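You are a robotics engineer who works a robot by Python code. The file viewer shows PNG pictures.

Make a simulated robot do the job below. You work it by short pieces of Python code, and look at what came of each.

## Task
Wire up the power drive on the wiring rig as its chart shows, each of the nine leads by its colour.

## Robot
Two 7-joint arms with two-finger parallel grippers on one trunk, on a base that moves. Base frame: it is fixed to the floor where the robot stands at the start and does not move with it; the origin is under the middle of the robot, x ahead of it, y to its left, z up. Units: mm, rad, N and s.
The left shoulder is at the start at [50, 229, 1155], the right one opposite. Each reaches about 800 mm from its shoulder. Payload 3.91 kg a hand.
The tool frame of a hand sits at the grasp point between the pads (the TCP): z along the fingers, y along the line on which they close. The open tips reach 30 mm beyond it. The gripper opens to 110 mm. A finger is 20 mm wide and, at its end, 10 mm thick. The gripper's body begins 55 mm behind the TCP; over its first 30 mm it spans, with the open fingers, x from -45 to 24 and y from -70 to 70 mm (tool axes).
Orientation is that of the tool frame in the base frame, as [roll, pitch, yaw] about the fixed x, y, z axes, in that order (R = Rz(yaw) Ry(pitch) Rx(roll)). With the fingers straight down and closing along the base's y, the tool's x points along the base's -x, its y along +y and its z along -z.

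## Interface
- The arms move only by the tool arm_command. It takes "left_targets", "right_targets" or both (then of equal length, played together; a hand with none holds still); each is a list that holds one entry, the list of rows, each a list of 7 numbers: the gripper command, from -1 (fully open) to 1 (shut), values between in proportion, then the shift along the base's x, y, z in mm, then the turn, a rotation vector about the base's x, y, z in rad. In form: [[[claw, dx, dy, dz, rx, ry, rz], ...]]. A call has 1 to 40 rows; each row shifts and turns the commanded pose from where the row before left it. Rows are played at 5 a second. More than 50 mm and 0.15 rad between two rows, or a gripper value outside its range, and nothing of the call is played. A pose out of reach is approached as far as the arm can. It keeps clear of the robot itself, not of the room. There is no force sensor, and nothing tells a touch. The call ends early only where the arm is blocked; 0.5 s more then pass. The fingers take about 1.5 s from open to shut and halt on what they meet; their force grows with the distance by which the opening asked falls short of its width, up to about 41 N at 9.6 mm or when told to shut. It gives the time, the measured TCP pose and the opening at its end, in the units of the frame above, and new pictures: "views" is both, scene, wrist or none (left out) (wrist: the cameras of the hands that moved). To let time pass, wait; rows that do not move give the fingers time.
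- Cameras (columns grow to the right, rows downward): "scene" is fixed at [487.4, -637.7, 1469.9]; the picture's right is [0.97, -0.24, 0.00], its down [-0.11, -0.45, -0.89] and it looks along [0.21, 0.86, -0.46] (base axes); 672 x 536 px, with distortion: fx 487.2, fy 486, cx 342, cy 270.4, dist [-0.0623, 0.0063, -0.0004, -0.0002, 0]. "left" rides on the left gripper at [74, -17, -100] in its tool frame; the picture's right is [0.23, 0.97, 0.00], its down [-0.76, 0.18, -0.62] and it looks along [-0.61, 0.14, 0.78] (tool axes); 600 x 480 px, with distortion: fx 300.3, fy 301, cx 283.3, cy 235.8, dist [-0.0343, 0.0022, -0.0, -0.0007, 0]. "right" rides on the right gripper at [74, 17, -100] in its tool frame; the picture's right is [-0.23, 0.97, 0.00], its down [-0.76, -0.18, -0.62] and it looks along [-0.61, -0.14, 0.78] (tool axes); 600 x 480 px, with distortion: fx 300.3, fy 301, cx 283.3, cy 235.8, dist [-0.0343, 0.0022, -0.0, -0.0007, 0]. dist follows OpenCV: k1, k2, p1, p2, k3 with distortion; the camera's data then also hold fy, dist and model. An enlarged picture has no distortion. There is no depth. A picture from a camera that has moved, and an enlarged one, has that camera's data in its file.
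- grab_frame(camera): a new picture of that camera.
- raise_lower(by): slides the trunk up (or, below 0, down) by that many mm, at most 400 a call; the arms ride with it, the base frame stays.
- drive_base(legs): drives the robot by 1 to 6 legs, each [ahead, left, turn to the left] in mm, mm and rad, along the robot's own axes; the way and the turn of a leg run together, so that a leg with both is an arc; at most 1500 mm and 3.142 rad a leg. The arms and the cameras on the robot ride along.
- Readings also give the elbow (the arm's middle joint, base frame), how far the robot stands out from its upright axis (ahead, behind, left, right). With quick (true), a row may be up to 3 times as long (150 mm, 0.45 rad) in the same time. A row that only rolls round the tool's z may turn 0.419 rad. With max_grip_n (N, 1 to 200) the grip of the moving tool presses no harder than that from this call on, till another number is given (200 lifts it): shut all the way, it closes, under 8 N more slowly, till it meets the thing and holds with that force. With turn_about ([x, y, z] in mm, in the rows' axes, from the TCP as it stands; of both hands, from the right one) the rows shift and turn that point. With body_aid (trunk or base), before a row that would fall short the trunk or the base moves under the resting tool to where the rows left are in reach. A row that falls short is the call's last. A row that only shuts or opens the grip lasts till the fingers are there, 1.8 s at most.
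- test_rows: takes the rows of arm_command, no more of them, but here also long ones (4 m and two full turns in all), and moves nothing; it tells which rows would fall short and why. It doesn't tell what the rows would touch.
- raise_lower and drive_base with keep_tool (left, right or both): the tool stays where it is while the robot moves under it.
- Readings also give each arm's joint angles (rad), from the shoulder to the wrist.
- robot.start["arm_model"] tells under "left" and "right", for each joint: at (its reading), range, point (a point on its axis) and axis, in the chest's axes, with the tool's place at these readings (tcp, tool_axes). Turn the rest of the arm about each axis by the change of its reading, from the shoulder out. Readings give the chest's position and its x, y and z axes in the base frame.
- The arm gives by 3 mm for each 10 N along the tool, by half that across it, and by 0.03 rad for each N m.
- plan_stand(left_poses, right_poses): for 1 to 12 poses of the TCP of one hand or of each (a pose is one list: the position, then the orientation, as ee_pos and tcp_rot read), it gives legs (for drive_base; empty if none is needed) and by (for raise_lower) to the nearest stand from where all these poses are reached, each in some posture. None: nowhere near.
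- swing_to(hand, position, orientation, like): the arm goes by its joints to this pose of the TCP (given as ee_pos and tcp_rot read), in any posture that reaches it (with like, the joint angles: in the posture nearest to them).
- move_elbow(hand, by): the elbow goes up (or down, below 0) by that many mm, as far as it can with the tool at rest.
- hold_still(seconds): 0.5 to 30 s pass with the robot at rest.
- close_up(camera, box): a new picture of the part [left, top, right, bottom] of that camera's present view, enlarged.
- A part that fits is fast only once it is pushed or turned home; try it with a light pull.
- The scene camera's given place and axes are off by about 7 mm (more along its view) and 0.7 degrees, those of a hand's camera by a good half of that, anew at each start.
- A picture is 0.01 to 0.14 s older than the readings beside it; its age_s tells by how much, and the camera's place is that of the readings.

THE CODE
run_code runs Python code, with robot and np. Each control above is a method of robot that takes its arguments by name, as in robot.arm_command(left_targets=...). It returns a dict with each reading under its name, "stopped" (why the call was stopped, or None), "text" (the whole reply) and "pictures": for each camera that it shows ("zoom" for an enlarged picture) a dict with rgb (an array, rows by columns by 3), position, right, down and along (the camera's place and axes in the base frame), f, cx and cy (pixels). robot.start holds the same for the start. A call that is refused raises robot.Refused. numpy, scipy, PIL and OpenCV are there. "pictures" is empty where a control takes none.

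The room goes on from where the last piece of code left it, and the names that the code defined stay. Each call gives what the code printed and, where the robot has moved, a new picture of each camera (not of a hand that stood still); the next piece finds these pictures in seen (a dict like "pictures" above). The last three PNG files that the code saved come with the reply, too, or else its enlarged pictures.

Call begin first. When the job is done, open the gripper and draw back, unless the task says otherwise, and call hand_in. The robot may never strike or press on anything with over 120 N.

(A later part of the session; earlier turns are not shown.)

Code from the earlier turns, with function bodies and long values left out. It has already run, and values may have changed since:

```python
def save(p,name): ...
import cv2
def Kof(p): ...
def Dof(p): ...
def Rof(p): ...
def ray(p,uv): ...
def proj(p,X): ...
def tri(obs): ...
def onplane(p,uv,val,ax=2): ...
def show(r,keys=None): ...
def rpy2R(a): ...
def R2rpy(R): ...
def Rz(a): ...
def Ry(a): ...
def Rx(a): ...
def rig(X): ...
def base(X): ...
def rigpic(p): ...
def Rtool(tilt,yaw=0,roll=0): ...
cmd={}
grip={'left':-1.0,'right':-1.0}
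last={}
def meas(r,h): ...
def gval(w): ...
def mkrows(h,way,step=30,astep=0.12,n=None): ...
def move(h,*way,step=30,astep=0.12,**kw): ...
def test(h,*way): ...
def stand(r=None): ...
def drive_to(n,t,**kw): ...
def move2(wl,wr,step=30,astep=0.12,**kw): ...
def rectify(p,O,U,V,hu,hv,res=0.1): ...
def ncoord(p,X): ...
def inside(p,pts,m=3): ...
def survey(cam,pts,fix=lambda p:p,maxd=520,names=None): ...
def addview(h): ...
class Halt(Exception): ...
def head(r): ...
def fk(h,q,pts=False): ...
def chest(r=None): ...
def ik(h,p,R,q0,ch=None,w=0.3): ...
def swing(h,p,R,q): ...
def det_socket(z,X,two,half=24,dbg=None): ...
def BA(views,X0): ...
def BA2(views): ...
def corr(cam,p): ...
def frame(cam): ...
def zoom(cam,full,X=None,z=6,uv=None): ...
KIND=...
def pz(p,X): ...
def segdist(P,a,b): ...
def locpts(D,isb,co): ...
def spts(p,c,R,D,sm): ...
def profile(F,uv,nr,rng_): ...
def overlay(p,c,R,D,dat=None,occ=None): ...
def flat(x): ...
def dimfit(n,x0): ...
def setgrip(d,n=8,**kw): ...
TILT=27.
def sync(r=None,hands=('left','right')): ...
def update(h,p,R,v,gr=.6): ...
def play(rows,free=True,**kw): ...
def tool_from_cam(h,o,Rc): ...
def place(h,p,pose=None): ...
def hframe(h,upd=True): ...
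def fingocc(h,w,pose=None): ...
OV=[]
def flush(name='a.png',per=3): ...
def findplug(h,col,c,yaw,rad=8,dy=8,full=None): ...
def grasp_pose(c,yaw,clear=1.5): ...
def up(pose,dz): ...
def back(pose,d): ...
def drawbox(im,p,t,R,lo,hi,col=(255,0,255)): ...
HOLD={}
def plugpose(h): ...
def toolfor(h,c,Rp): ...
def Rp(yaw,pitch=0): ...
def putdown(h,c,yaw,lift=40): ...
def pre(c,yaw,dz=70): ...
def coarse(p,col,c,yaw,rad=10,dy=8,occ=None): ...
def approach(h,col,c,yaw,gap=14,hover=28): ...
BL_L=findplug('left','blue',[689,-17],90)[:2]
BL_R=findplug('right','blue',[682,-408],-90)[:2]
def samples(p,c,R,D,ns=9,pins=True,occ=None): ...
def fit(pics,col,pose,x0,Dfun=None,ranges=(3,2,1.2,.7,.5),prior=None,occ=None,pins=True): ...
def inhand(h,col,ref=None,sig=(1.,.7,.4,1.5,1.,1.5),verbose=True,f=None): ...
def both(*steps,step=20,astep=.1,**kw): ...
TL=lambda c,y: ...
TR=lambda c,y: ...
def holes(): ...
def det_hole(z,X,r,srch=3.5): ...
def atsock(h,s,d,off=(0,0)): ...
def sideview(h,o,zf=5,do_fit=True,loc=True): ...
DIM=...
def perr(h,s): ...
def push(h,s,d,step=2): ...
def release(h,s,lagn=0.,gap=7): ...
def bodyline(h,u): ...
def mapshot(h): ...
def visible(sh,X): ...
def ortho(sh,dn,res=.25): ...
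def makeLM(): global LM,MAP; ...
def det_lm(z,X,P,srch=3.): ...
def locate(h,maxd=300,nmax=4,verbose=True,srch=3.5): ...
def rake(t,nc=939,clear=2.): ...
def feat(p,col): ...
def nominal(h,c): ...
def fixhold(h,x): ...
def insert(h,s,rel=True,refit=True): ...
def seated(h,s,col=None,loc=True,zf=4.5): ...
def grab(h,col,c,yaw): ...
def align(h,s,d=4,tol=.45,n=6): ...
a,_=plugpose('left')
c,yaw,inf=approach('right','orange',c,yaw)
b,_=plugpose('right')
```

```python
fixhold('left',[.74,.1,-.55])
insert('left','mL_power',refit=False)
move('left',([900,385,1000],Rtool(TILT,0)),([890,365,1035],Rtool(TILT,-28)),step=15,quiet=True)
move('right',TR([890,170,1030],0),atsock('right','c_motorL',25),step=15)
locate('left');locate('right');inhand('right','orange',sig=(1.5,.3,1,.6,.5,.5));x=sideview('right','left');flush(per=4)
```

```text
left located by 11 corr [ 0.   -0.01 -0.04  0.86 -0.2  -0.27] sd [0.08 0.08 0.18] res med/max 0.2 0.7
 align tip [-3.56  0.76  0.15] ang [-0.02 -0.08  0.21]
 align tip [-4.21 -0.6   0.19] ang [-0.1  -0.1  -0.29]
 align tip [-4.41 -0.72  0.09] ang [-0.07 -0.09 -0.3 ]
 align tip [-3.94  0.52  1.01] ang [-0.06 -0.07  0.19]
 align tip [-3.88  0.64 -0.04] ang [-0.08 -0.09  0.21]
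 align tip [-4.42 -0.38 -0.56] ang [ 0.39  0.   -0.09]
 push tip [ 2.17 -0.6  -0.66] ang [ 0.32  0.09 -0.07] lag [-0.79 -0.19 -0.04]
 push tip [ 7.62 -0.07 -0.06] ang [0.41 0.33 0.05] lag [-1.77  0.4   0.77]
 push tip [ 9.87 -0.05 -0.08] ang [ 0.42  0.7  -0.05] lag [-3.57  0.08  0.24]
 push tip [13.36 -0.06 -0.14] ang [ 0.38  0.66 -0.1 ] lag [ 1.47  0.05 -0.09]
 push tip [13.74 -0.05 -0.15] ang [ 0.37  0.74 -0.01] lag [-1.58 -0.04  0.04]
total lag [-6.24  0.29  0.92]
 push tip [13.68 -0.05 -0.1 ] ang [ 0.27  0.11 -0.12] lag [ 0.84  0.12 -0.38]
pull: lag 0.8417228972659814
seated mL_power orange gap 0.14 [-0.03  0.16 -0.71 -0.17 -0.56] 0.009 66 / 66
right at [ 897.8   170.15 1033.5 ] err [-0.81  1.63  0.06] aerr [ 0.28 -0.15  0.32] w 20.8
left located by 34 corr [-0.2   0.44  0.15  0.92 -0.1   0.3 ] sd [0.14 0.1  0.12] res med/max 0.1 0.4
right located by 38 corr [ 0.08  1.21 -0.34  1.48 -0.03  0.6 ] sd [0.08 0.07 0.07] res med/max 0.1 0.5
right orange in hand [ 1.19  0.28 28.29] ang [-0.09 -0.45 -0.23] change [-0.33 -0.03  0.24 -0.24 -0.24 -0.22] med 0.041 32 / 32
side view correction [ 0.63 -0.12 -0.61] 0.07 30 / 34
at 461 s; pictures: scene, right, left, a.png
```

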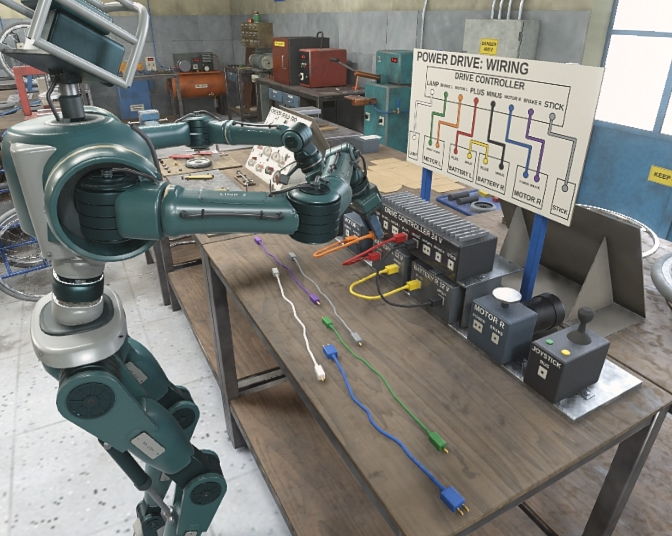

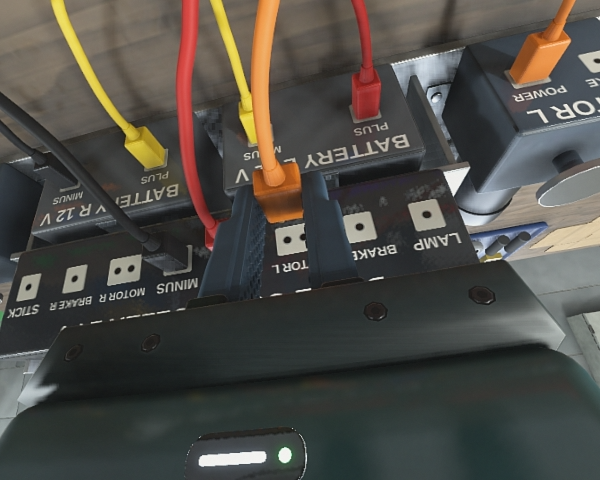

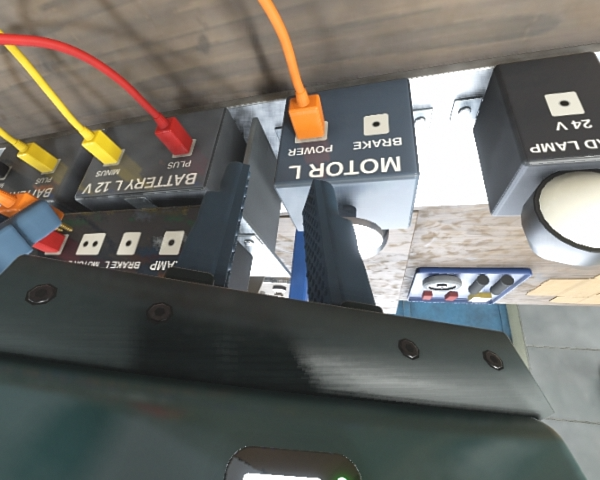

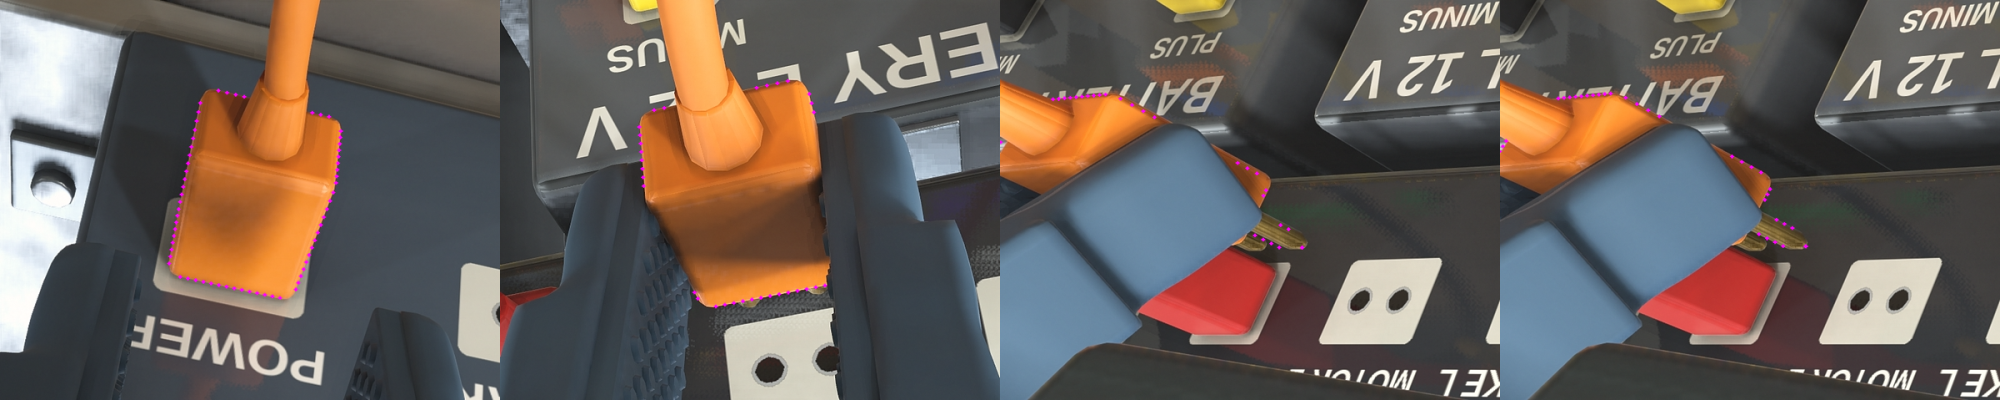

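```python
import inspect
def insert(h,s,rel=True):
    col=HOLD[h][0]
    locate(h,verbose=False)
    e=align(h,s,tol=.62)
    if np.abs(e[1:]).max()>.9: raise Halt('not aligned')
    tot=np.zeros(3);e,lag=push(h,s,3-e[0]);tot+=lag;last['tot']=tot
    if e[0]<1.3 or tot[0]<-1.8: raise Halt('pin did not enter')
    e,lag=push(h,s,9.5-e[0]);tot+=lag
    if e[0]<5.5: raise Halt('pin stuck')
    for d in(6,2,2,1.5,1.5):
        e0=e[0];e,lag=push(h,s,d);tot+=lag
        if tot[0]<-7.5 or (e[0]>12.3 and e[0]-e0<.5): break
    print('total lag',tot)
    if e[0]<12.4: raise Halt('not home')
    home=e[0];t,R=cmd[h];cmd[h]=(t-[tot[0],0,0],R);tot[0]=0
    e,lag=push(h,s,(t-cmd[h][0])[0]-1.2);lagn=lag[0];print('pull: lag',lagn)
    if e[0]<home-.9: raise Halt('came out under a light pull')
    if rel: release(h,s,lagn);seated(h,s)
fixhold('right',[.63,-.05,-.5])
insert('right','c_motorL');flush()
both((([840,380,1100],Rtool(TILT,0)),([850,150,1100],Rtool(TILT,0))),quiet=True)
```

```text
align tip [-5.44 -0.45  1.23] ang [ 0.05 -0.27  0.06]
 align tip [-4.21 -1.17 -0.2 ] ang [-0.13  0.37  0.07]
 align tip [-3.42  0.92  1.08] ang [-0.15  0.34  0.08]
 align tip [-4.54  0.5   0.04] ang [ 0.05 -0.32  0.04]
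 push tip [ 2.49  0.34 -0.  ] ang [ 0.07 -0.34  0.06] lag [-0.52 -0.18 -0.06]
 push tip [ 7.92  0.27 -0.03] ang [-0.   -0.06 -0.  ] lag [-1.46  0.    0.17]
 push tip [12.06  0.27 -0.04] ang [0.01 0.2  0.05] lag [-1.73 -0.03  0.18]
 push tip [13.62  0.27 -0.05] ang [-0.01  0.24 -0.03] lag [-0.43  0.05  0.02]
 push tip [13.62  0.27 -0.09] ang [-0.03  0.5  -0.02] lag [-1.87  0.01  0.14]
total lag [-6.02 -0.15  0.45]
 push tip [13.64  0.26  0.01] ang [ 0.06 -0.34 -0.01] lag [ 0.83 -0.06 -0.49]
pull: lag 0.8275615110757144
seated c_motorL orange gap 0.45 [ 0.18  0.24  1.22 -0.49  0.47] 0.068 65 / 65
at 474 s; pictures: scene, right, left, a.png
```

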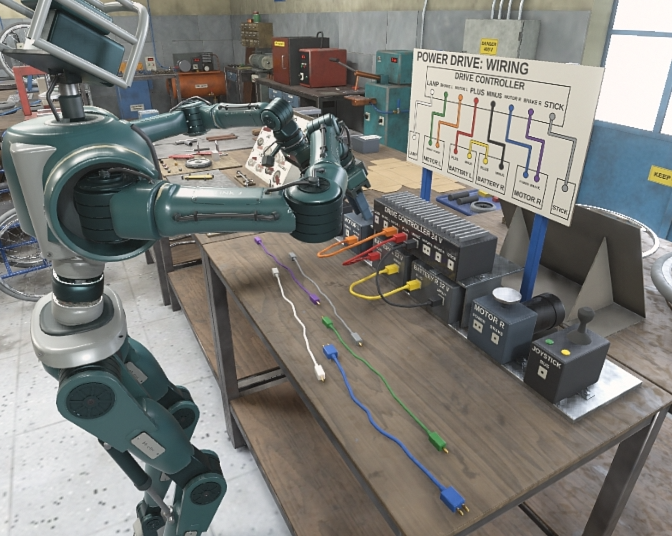

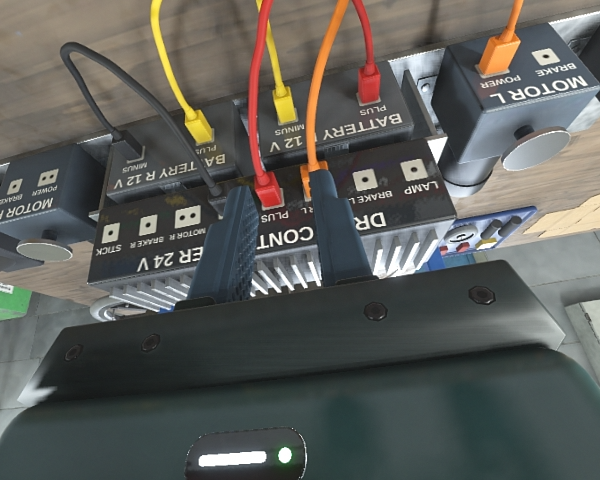

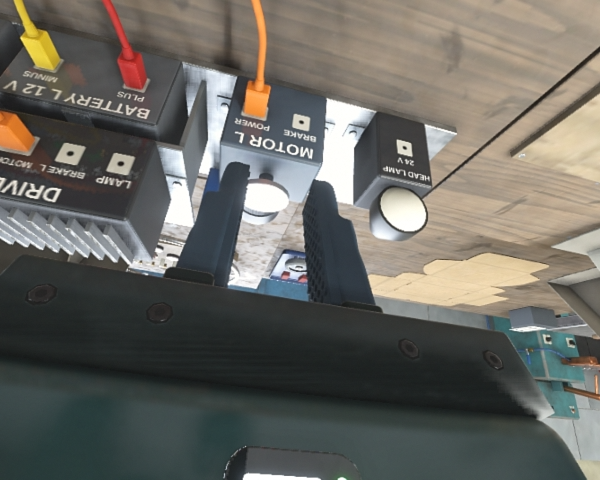

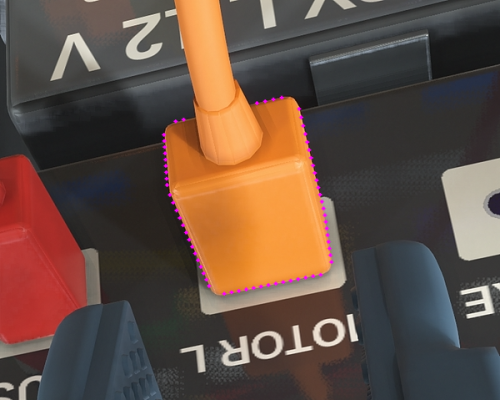

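```python
both((([800,380,1130],Rtool(-8,0)),([800,90,1130],Rtool(-8,0))),quiet=True);setgrip({'left':110,'right':110},n=3,quiet=True)
V=[hframe('left'),hframe('right'),frame('scene')]
def cmask(p,col):
    hsv=cv2.cvtColor(p['rgb'],cv2.COLOR_RGB2HSV).astype(int);H,S_,V_=hsv[...,0],hsv[...,1],hsv[...,2]
    lo,hi=dict(orange=(8,19),yellow=(22,35),red=(-6,6),green=(50,80),blue=(103,116),purple=(125,150))[col]
    return (((H-lo)%180)<=(hi-lo))&(S_>120)&(V_>70)
def carve(V,col,tr):
    g=np.array(np.meshgrid(np.arange(700,940,3.),np.arange(*tr,3.),np.arange(853,1020,3.))).reshape(3,-1).T;ok=np.ones(len(g),bool)
    for p in V:
        m=cv2.dilate(cmask(p,col).astype(np.uint8),np.ones((3,3)));uv=np.round(proj(p,g[ok])).astype(int);H,Wd=m.shape
        ins=(uv[:,0]>=0)&(uv[:,0]<Wd)&(uv[:,1]>=0)&(uv[:,1]<H);r=np.zeros(len(uv),bool);r[ins]=m[uv[ins,1],uv[ins,0]]>0;ok[np.where(ok)[0][~r]]=False
    return g[ok]
for col,tr in(('orange',(120,420)),('yellow',(20,200)),('red',(90,280))):
    g=carve(V,col,tr)
    if len(g): print(col,[ (int(t),g[(np.abs(g[:,1]-t)<6)][g[(np.abs(g[:,1]-t)<6)][:,0].argmin()][[0,2]].tolist()) for t in np.arange(tr[0],tr[1],25) if (np.abs(g[:,1]-t)<6).any()])
```

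```text
orange [(170, [874.0, 994.0]), (220, [811.0, 949.0]), (245, [805.0, 958.0]), (270, [808.0, 943.0]), (295, [811.0, 925.0]), (320, [820.0, 907.0]), (345, [850.0, 904.0]), (370, [931.0, 913.0])]
yellow [(95, [823.0, 892.0]), (120, [814.0, 901.0]), (145, [817.0, 901.0])]
red [(140, [856.0, 967.0]), (165, [823.0, 949.0]), (190, [826.0, 937.0]), (215, [844.0, 922.0])]
at 477 s; pictures: scene, right, left
```

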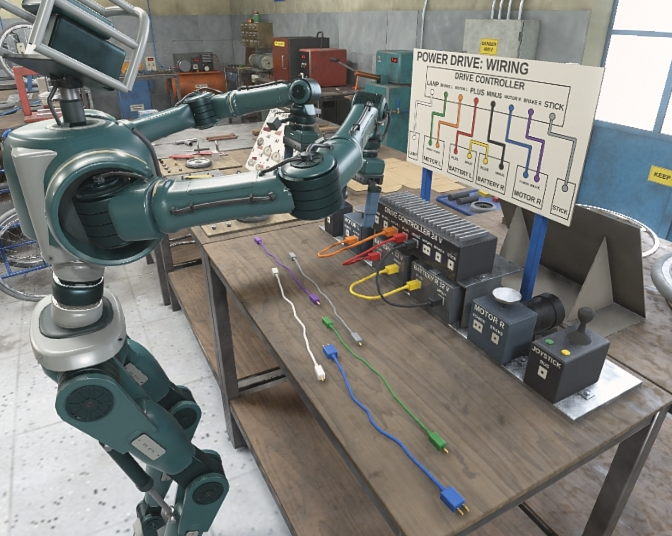

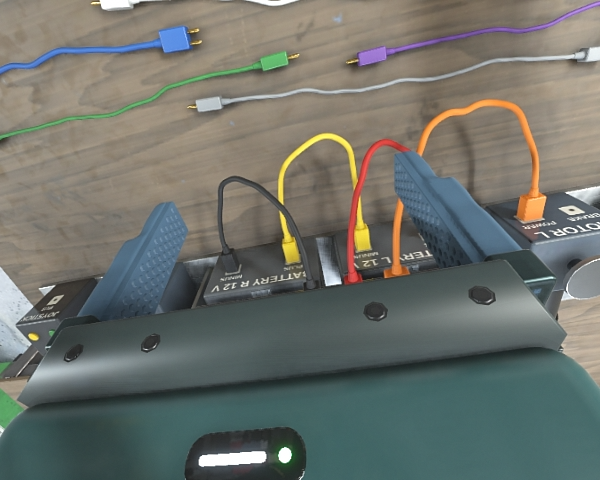

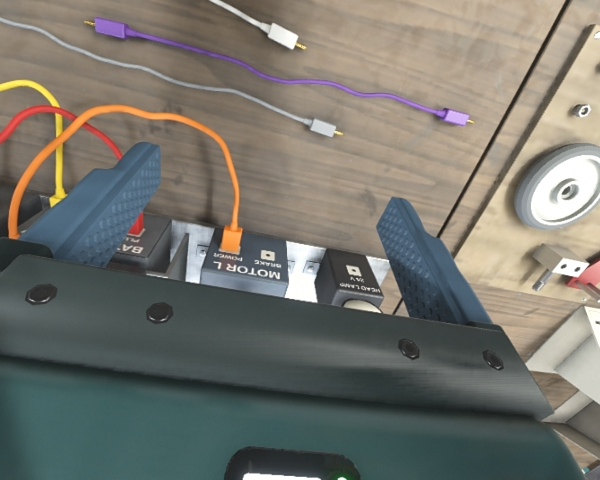

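```python
grip['left']=grip['right']=gval(36)
both((([780,450,1110],Rtool(TILT,20)),([780,80,1110],Rtool(TILT,-20))),quiet=True)
drive_to(190,-212)
both((([690,-25,1030],Rtool(TILT,60)),([685,-400,1030],Rtool(TILT,-60))),(pre(*BL_L),pre(*BL_R)),quiet=True)
cl,yl,_=findplug('left','blue',*BL_L,rad=10);cr,yr,_=findplug('right','blue',*BL_R,rad=10);OV.clear()
cl,yl,_=approach('left','blue',cl,yl,gap=12);cr,yr,_=approach('right','blue',cr,yr);flush()
```

```text
stand [ 182.   -208.59   -0.57]
left blue plug [688.18 -12.9  857.1 ] 84.8 med 0.068 76 / 76
right blue plug [ 681.85 -410.77  857.1 ] -87.1 med 0.074 75 / 75
left blue plug [688.29 -12.9  857.1 ] 85.1 med 0.005 66 / 66
right blue plug [ 681.55 -412.17  857.1 ] -87.0 med 0.074 65 / 65
at 490 s; pictures: scene, right, left, a.png
```

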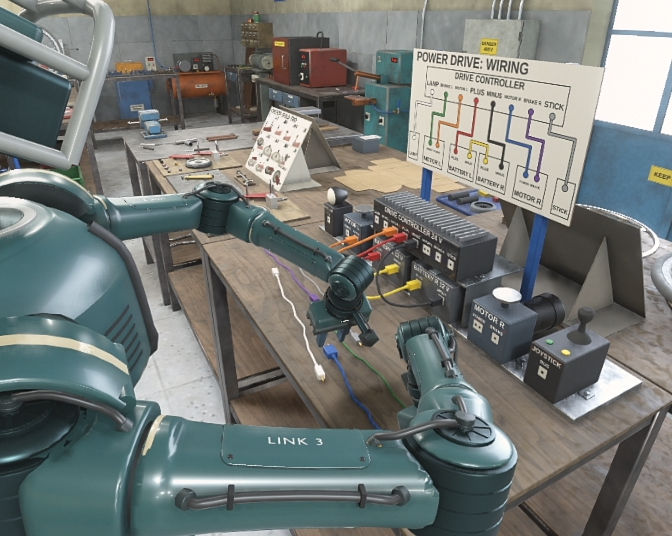

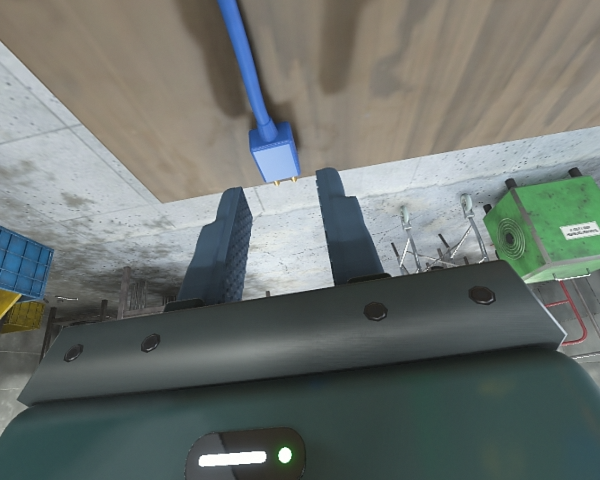

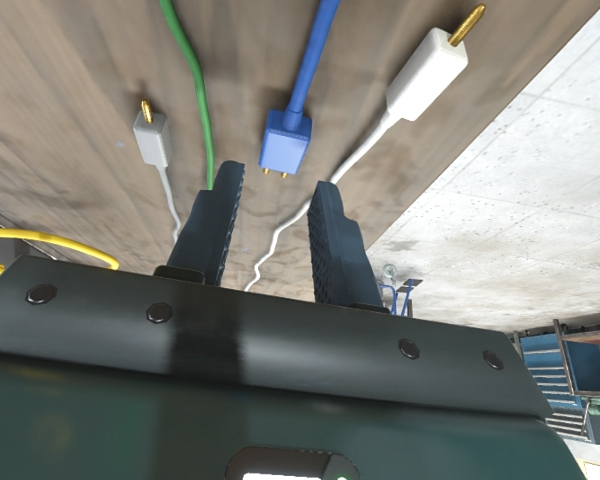

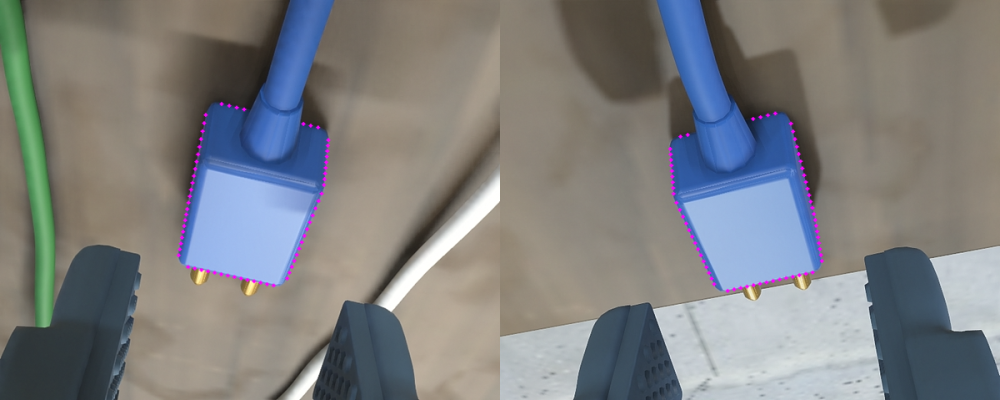

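```python
grab('left','blue',cl,yl);grab('right','blue',cr,yr);OV.clear()
a,_=plugpose('left');b,_=plugpose('right')
both((TL(a+[0,-5,70],85),TR(b+[0,5,70],-85)),(TL([715,-60,1030],45),TR([715,-360,1010],-45)),(TL([730,-115,1090],0),TR([730,-325,1030],0)),quiet=True)
drive_to(286,-50);print(plugpose('left')[0],plugpose('right')[0])
both((TL([880,32,1045],-12),TR([880,-144,935],0)),(None,atsock('right','mR_power',25)),step=15)
locate('left');locate('right');inhand('right','blue',sig=(1.5,.3,1,.6,.5,.5));x=sideview('right','left');flush()
```

```text
left blue plug [687.99 -13.3  857.1 ] 85.5 med 0.101 60 / 66
left blue plug [688.23 -12.97 857.1 ] 85.6 med 0.073 64 / 67
before closing, in tool [ 0.9  -0.23 28.22]
width 20.7
left blue in hand [ 0.99 -0.08 28.04] ang [ 0.45 -0.35  0.33] change [-0.16 -0.18  0.12  0.15 -0.36 -0.17] med 0.014 32 / 32
right blue plug [ 682.2  -412.74  857.1 ] -86.9 med 0.065 65 / 65
right blue plug [ 681.55 -412.3   857.1 ] -87.2 med 0.049 64 / 66
before closing, in tool [ 1.59 -0.43 27.87]
width 20.8
right blue in hand [ 1.72  0.41 27.34] ang [-0.07 -0.56  0.2 ] change [-0.36  0.21  0.41 -0.57 -0.56  0.05] med 0.043 39 / 39
stand [285.65 -49.59  -0.17]
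[ 832.19   51.53 1089.32] [ 834.8  -158.6  1030.07]
left at [ 869.55   32.8  1070.8 ] err [ 0.91 -1.97  0.29] aerr [-0.04 -0.22 -0.06] w 20.7
right at [ 901.92 -145.82  935.8 ] err [ 1.93 -1.19 -0.85] aerr [0.06 0.02 0.07] w 20.7
left located by 55 corr [ 0.35  1.1   0.06  0.24 -1.01 -1.04] sd [0.13 0.11 0.11] res med/max 0.1 1.2
right located by 10 corr [ 0.27 -0.79 -0.49 -0.21 -0.11 -0.69] sd [0.08 0.1  0.18] res med/max 0.2 0.4
right blue in hand [ 1.56  0.28 27.7 ] ang [-0.02 -0.55  0.  ] change [ 0.3  -0.13 -0.25  0.05  0.01 -0.19] med 0.0 32 / 32
side view correction [ 0.18 -0.26 -0.22] 0.005 22 / 26
at 507 s; pictures: scene, right, left, a.png
```

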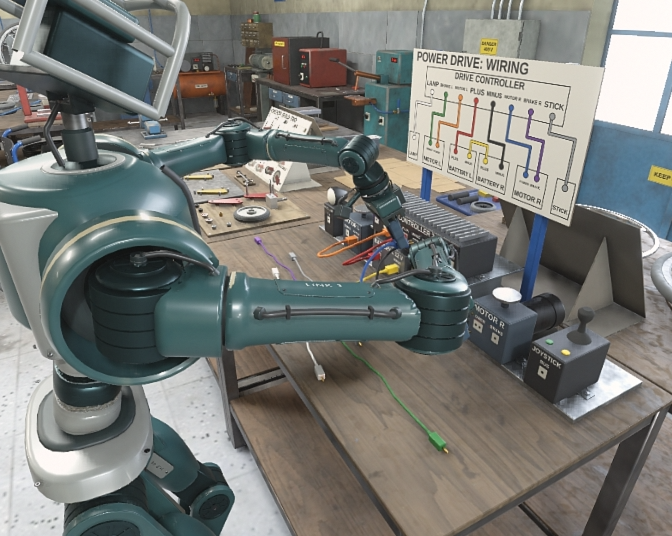

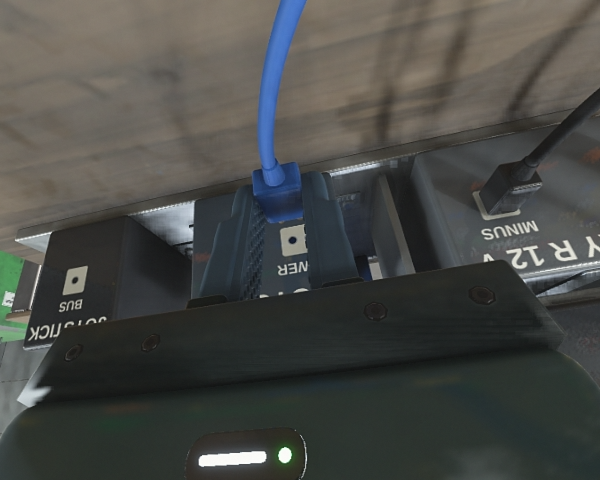

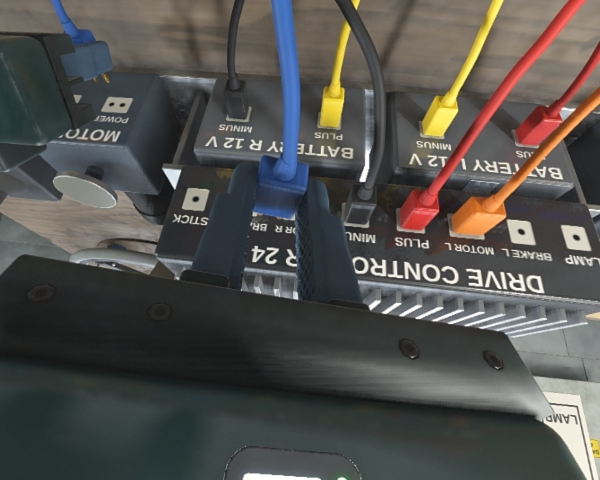

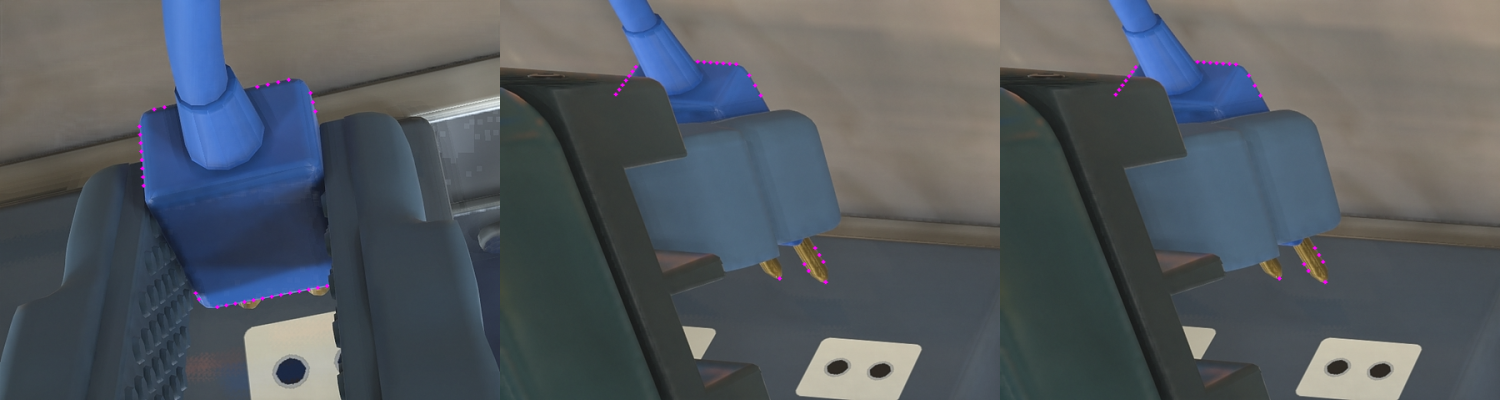

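```python
fixhold('right',[.45,-.1,-.35])
insert('right','mR_power')
move('right',([900,-173,1000],Rtool(TILT,0)),([890,-150,1035],Rtool(TILT,30)),step=15,quiet=True)
move('left',TL([890,42,1030],0),atsock('left','c_motorR',25),step=15)
locate('left');locate('right');inhand('left','blue',sig=(1.5,.3,1,.6,.5,.5));x=sideview('left','right');flush(per=4)
```

```text
align tip [-4.3  -0.37  2.09] ang [ 0.03 -0.01 -0.14]
 align tip [-4.42 -0.24 -0.04] ang [ 0.04 -0.03 -0.18]
 push tip [ 2.79 -0.2  -0.07] ang [ 0.05  0.01 -0.13] lag [-0.2 -0.   0. ]
 push tip [ 7.5   0.05 -0.05] ang [ 0.11  0.17 -0.16] lag [-1.93  0.24  0.12]
 push tip [ 9.99  0.09 -0.08] ang [ 0.03  0.49 -0.19] lag [-3.35  0.1   0.2 ]
 push tip [12.97  0.28 -0.15] ang [ 0.01  0.56 -0.22] lag [ 1.    0.23 -0.03]
 push tip [13.82  0.3  -0.17] ang [-0.06  0.59 -0.16] lag [-1.14 -0.   -0.  ]
 push tip [13.82  0.28 -0.19] ang [-0.11  0.75 -0.14] lag [-1.42 -0.    0.09]
total lag [-7.04  0.57  0.39]
 push tip [13.77  0.32 -0.16] ang [0.01 0.39 0.14] lag [ 0.99 -0.21 -0.22]
pull: lag 0.986707648930178
seated mR_power blue gap -0.08 [0.16 0.07 0.6  0.37 0.13] 0.063 65 / 65
left at [ 898.55   42.26 1034.4 ] err [-0.38 -0.85  1.49] aerr [ 0.11  0.   -0.03] w 20.7
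left located by 36 corr [-0.42  0.11  1.47  0.67  0.25 -0.2 ] sd [0.1  0.1  0.08] res med/max 0.1 0.6
right located by 28 corr [ 0.26 -0.72  0.    0.07 -0.68 -1.51] sd [0.16 0.14 0.15] res med/max 0.1 0.3
left blue in hand [ 0.69  0.08 28.49] ang [ 0.32 -0.13  0.45] change [ 0.47  0.16 -0.26 -0.13  0.22  0.12] med 0.004 31 / 31
side view correction [ 0.26  0.19 -0.23] 0.073 29 / 30
at 521 s; pictures: scene, right, left, a.png
```

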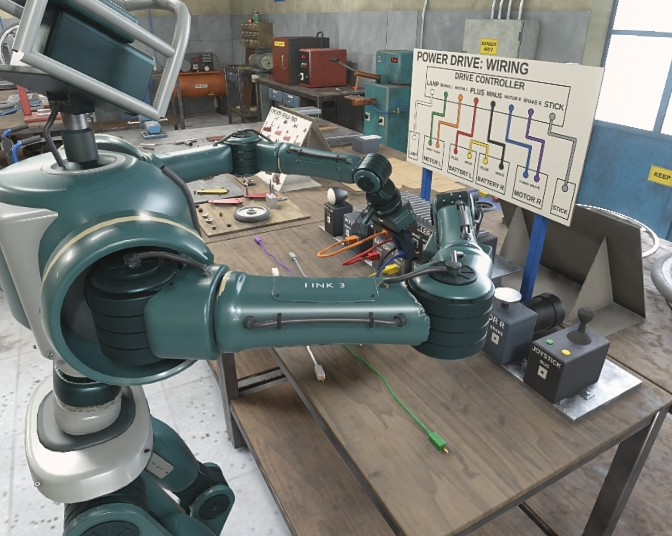

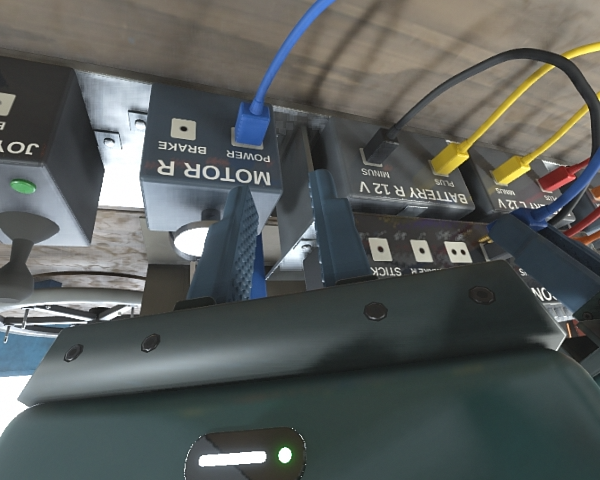

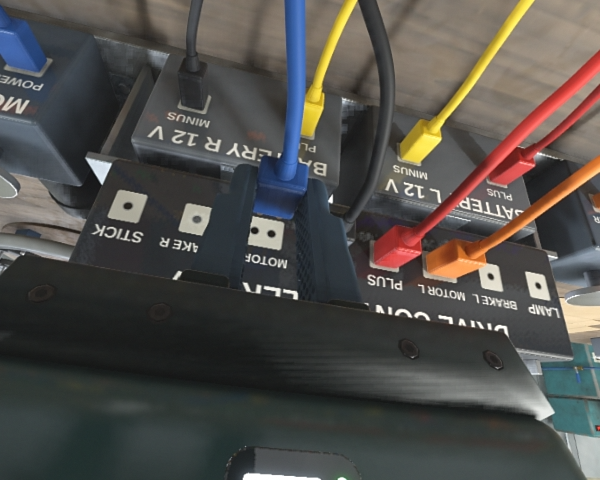

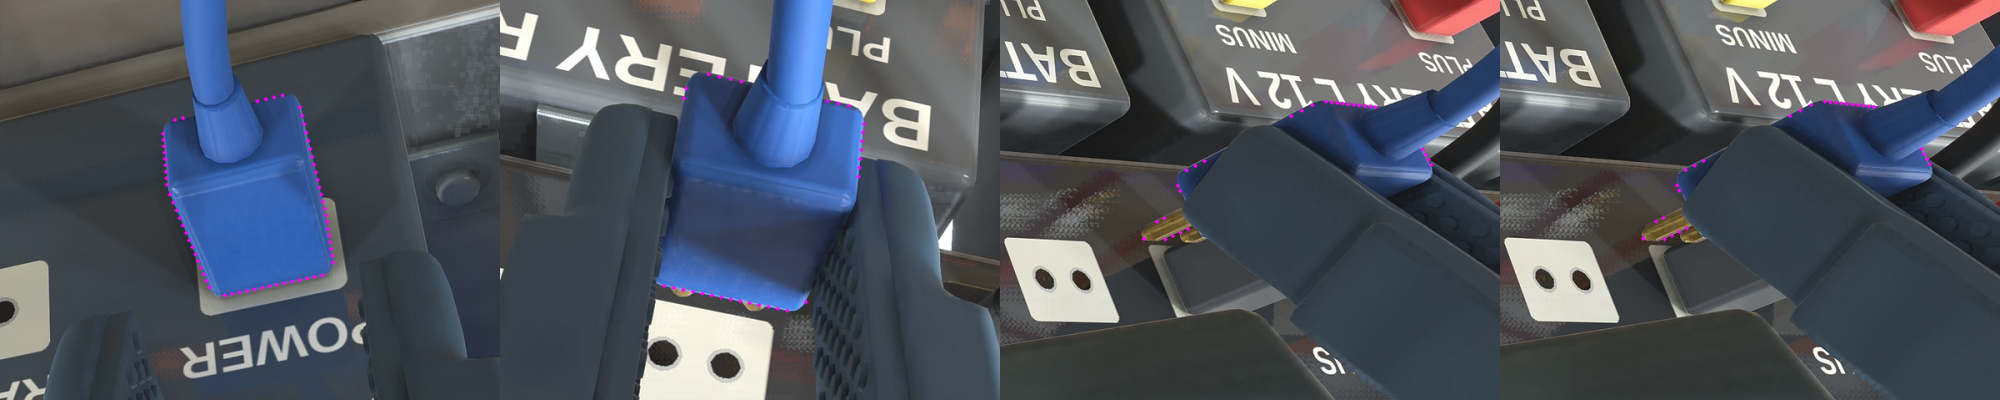

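```python
fixhold('left',[.3,.1,-.23])
insert('left','c_motorR')
both((([830,100,1110],Rtool(TILT,10)),([830,-200,1110],Rtool(TILT,-10))),quiet=True)
drive_to(235,390)
both((([755,590,1040],Rtool(TILT,60)),([745,190,1060],Rtool(TILT,-60))),quiet=True)
both((pre([750,593],90),pre([748,192],-86,100)),quiet=True)
cl,yl,_=findplug('left','purple',[750,593],90,rad=12);cr,yr,_=findplug('right','purple',[750,192],-90,rad=12);flush()
```

```text
align tip [-2.73  0.53 -0.65] ang [-0.12  0.3   0.11]
 align tip [-3.96 -0.47 -0.59] ang [-0.12  0.28  0.06]
 push tip [ 1.52 -0.57 -1.49] ang [-0.03  0.39  0.21] lag [-1.43 -0.25 -0.82]
 push tip [ 8.17  0.09 -0.08] ang [0.12 0.51 0.32] lag [-1.27  0.51  1.5 ]
 push tip [12.77  0.05 -0.11] ang [0.16 0.5  0.02] lag [-1.4   0.15 -0.04]
 push tip [13.73  0.06 -0.11] ang [ 0.15  0.5  -0.01] lag [-1.04  0.04  0.  ]
 push tip [13.79  0.06 -0.15] ang [0.15 0.7  0.07] lag [-1.86 -0.06  0.1 ]
total lag [-7.    0.39  0.73]
 push tip [13.82  0.09 -0.03] ang [-0.   -0.21  0.02] lag [ 0.82  0.14 -0.52]
pull: lag 0.8209092959078816
seated c_motorR blue gap 0.26 [-0.08  0.16 -1.37  0.22 -0.67] 0.063 65 / 65
stand [232.39 397.94   0.06]
left purple plug [752.33 594.62 856.6 ] 90.5 med 0.009 58 / 58
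right purple plug [753.53 193.55 856.6 ] -89.9 med 0.003 59 / 59
at 542 s; pictures: scene, right, left, a.png
```

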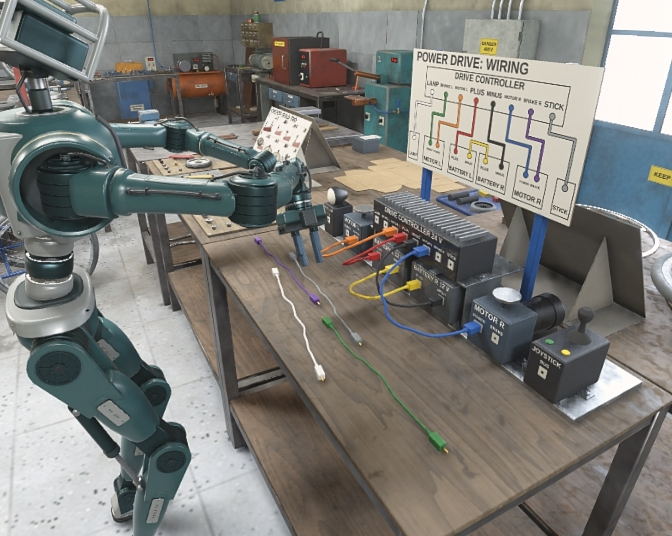

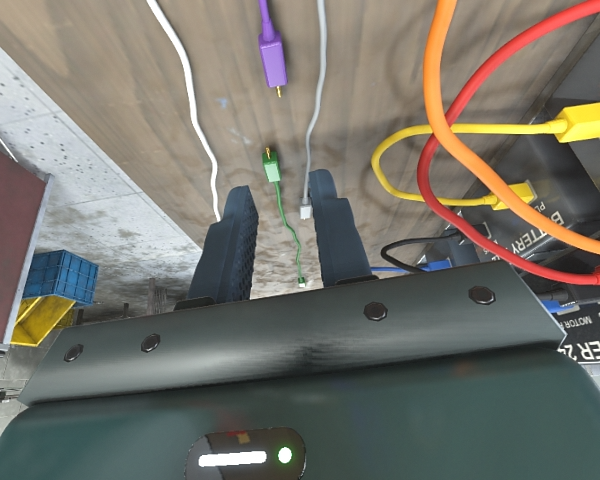

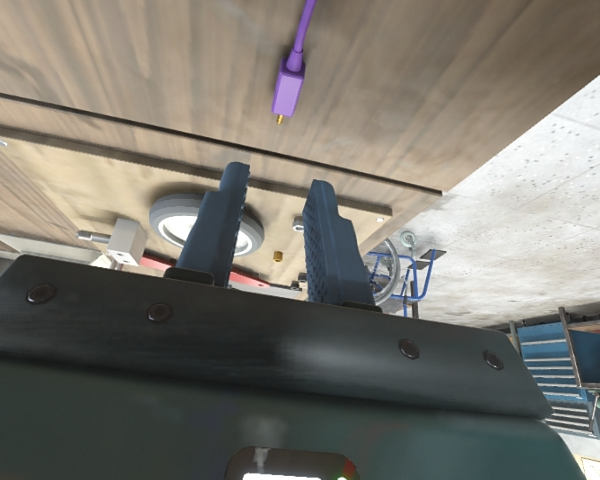

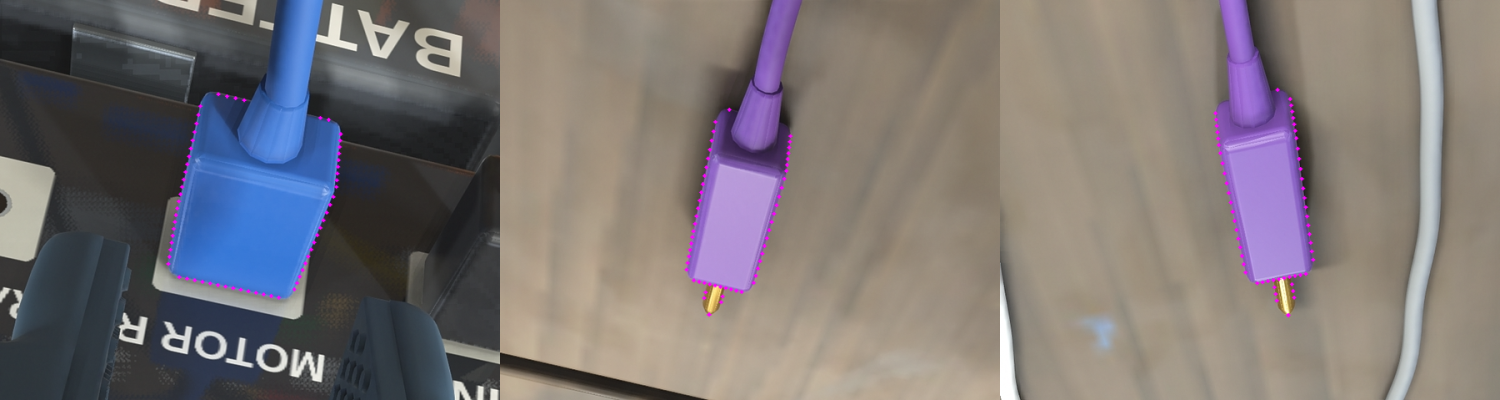

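```python
def approach(h,col,c,yaw,gap=14,hover=28,dyaw=0):
    D=DIM[KIND[col]];grip[h]=gval(D['W']+gap)
    move(h,up(grasp_pose(c,yaw+dyaw),hover),quiet=True)
    c,yaw,inf=findplug(h,col,c,yaw,rad=9,dy=4)
    if inf['inl']<.7*inf['n']: raise Halt('poor fit')
    return c,yaw,inf
def grab(h,col,c,yaw,dyaw=0):
    D=DIM[KIND[col]]
    move(h,up(grasp_pose(c,yaw+dyaw),8),step=10,quiet=True)
    c,yaw,inf=findplug(h,col,c,yaw,rad=2.4,dy=0);OV.pop()
    move(h,grasp_pose(c,yaw+dyaw),step=4,quiet=True)
    c,yaw,inf=findplug(h,col,c,yaw,rad=2.4,dy=0)
    t,R=cmd[h];ct=R.T@(c-t);print('before closing, in tool',ct)
    if abs(ct[1])>3.5 or abs(ct[0]-1)>4 or inf['inl']<.6*inf['n']: raise Halt('grasp off')
    OV.pop()
    grip[h]=gval(D['W']+1);play({h:[[grip[h],0,0,0,0,0,0]]*2},check=False,quiet=True)
    grip[h]=1.;r=play({h:[[1.,0,0,0,0,0,0]]*3},check=False,quiet=True);print('width',r[h+'_width'])
    if abs(r[h+'_width']-(D['W']-1))>1.3: raise Halt('width off')
    inhand(h,col,nominal(h,ct),sig=(1.5,.3,1,.6,.5,.5))
    return r
cl,yl,_=approach('left','purple',cl,yl);cr,yr,_=approach('right','purple',cr,yr,gap=12,dyaw=8);OV.clear()
grab('left','purple',cl,yl);grab('right','purple',cr,yr,dyaw=8);flush()
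```

```text
left purple plug [751.31 594.02 856.6 ] 90.5 med 0.014 54 / 54
right purple plug [752.99 192.3  856.6 ] -89.8 med 0.003 55 / 55
left purple plug [751.5 593.8 856.6] 90.6 med 0.007 54 / 54
left purple plug [751.83 595.84 856.6 ] 90.4 med 0.012 57 / 57
before closing, in tool [-0.47 -0.41 29.26]
width 12.6
left purple in hand [ 0.12 -0.04 28.3 ] ang [ 0.32 -0.2   0.31] change [-0.96 -0.13  0.59  0.02 -0.2  -0.19] med 0.013 20 / 20
right purple plug [753.75 192.7  856.6 ] -89.9 med 0.06 56 / 56
right purple plug [753.48 192.53 856.6 ] -90.0 med 0.061 58 / 58
before closing, in tool [ 1.18 -0.12 28.78]
width 12.9
right purple in hand [ 1.35  0.28 28.61] ang [ 0.28 -0.3   0.19] change [-0.23  0.08  0.08 -0.22 -0.29  0.04] med 0.004 21 / 21
at 551 s; pictures: scene, right, left, a.png
```

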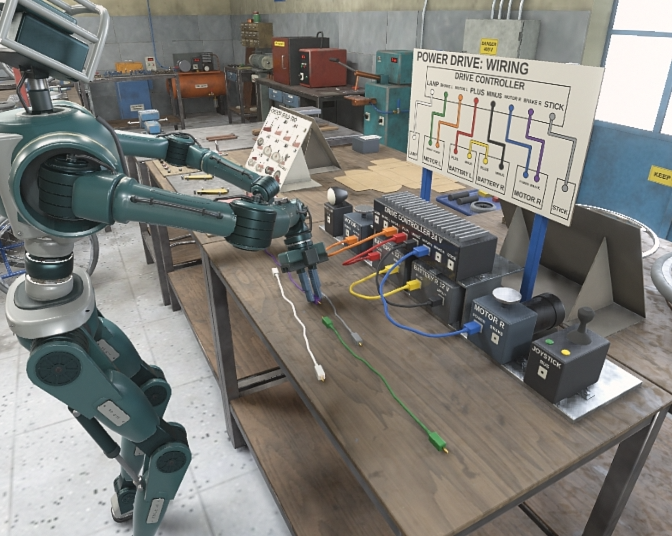

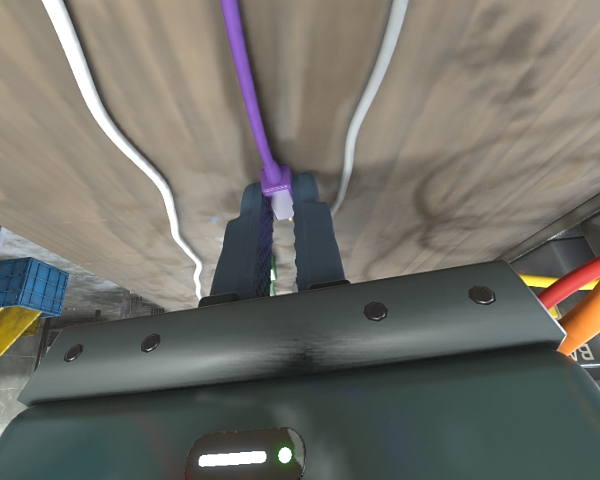

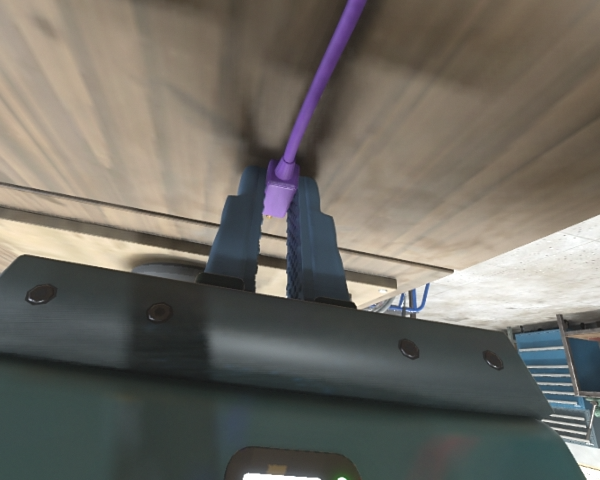

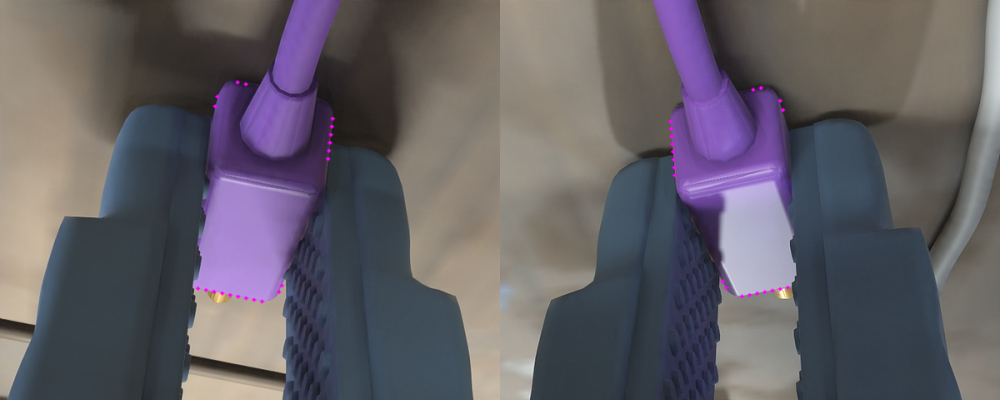

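```python
a,_=plugpose('left');b,_=plugpose('right')
both((TL(a+[-8,-2,20],90),TR(b+[-12,2,20],-82)),(TL(a+[-25,-8,120],85),TR(b+[-28,8,120],-80)),(TL([730,545,1060],45),TR([730,245,1040],-45)),(TL([740,500,1100],0),TR([740,290,1050],0)),quiet=True)
drive_to(235,-95);drive_to(286,-95);print(plugpose('left')[0],plugpose('right')[0])
both((TL([860,-5,1075],-6),TR([870,-196,990],0)),(TL([880,-10,1050],-12),TR([880,-194,935],0)),(None,atsock('right','mR_brake',25)),step=15)
locate('left');locate('right');inhand('right','purple',sig=(1.5,.3,1,.6,.5,.5));x=sideview('right','left');flush()
```

```text
stand [234.71 -90.57  -0.34]
stand [290.52 -92.38   0.  ]
[ 790.49    9.61 1099.78] [ 791.24 -201.13 1050.26]
left at [ 867.51   -7.53 1075.3 ] err [-0.16 -0.41 -0.01] aerr [-0.05  0.06  0.29] w 12.5
right at [ 899.3  -194.59  936.1 ] err [ 0.32 -0.24 -1.47] aerr [ 0.25  0.   -0.14] w 12.9
left located by 42 corr [-0.05  0.12 -0.22  1.27  0.07  1.8 ] sd [0.22 0.12 0.18] res med/max 0.1 1.2
right located by 9 corr [ 0.36 -0.14 -0.59  0.07  0.3  -0.31] sd [0.21 0.19 0.2 ] res med/max 0.1 0.3
right purple in hand [ 1.37  0.24 28.68] ang [ 0.27 -0.38  0.07] change [ 0.02 -0.04 -0.07 -0.   -0.09 -0.12] med 0.005 21 / 21
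side view correction [-0.16 -0.18  0.02] 0.049 14 / 18
at 566 s; pictures: scene, right, left, a.png
```

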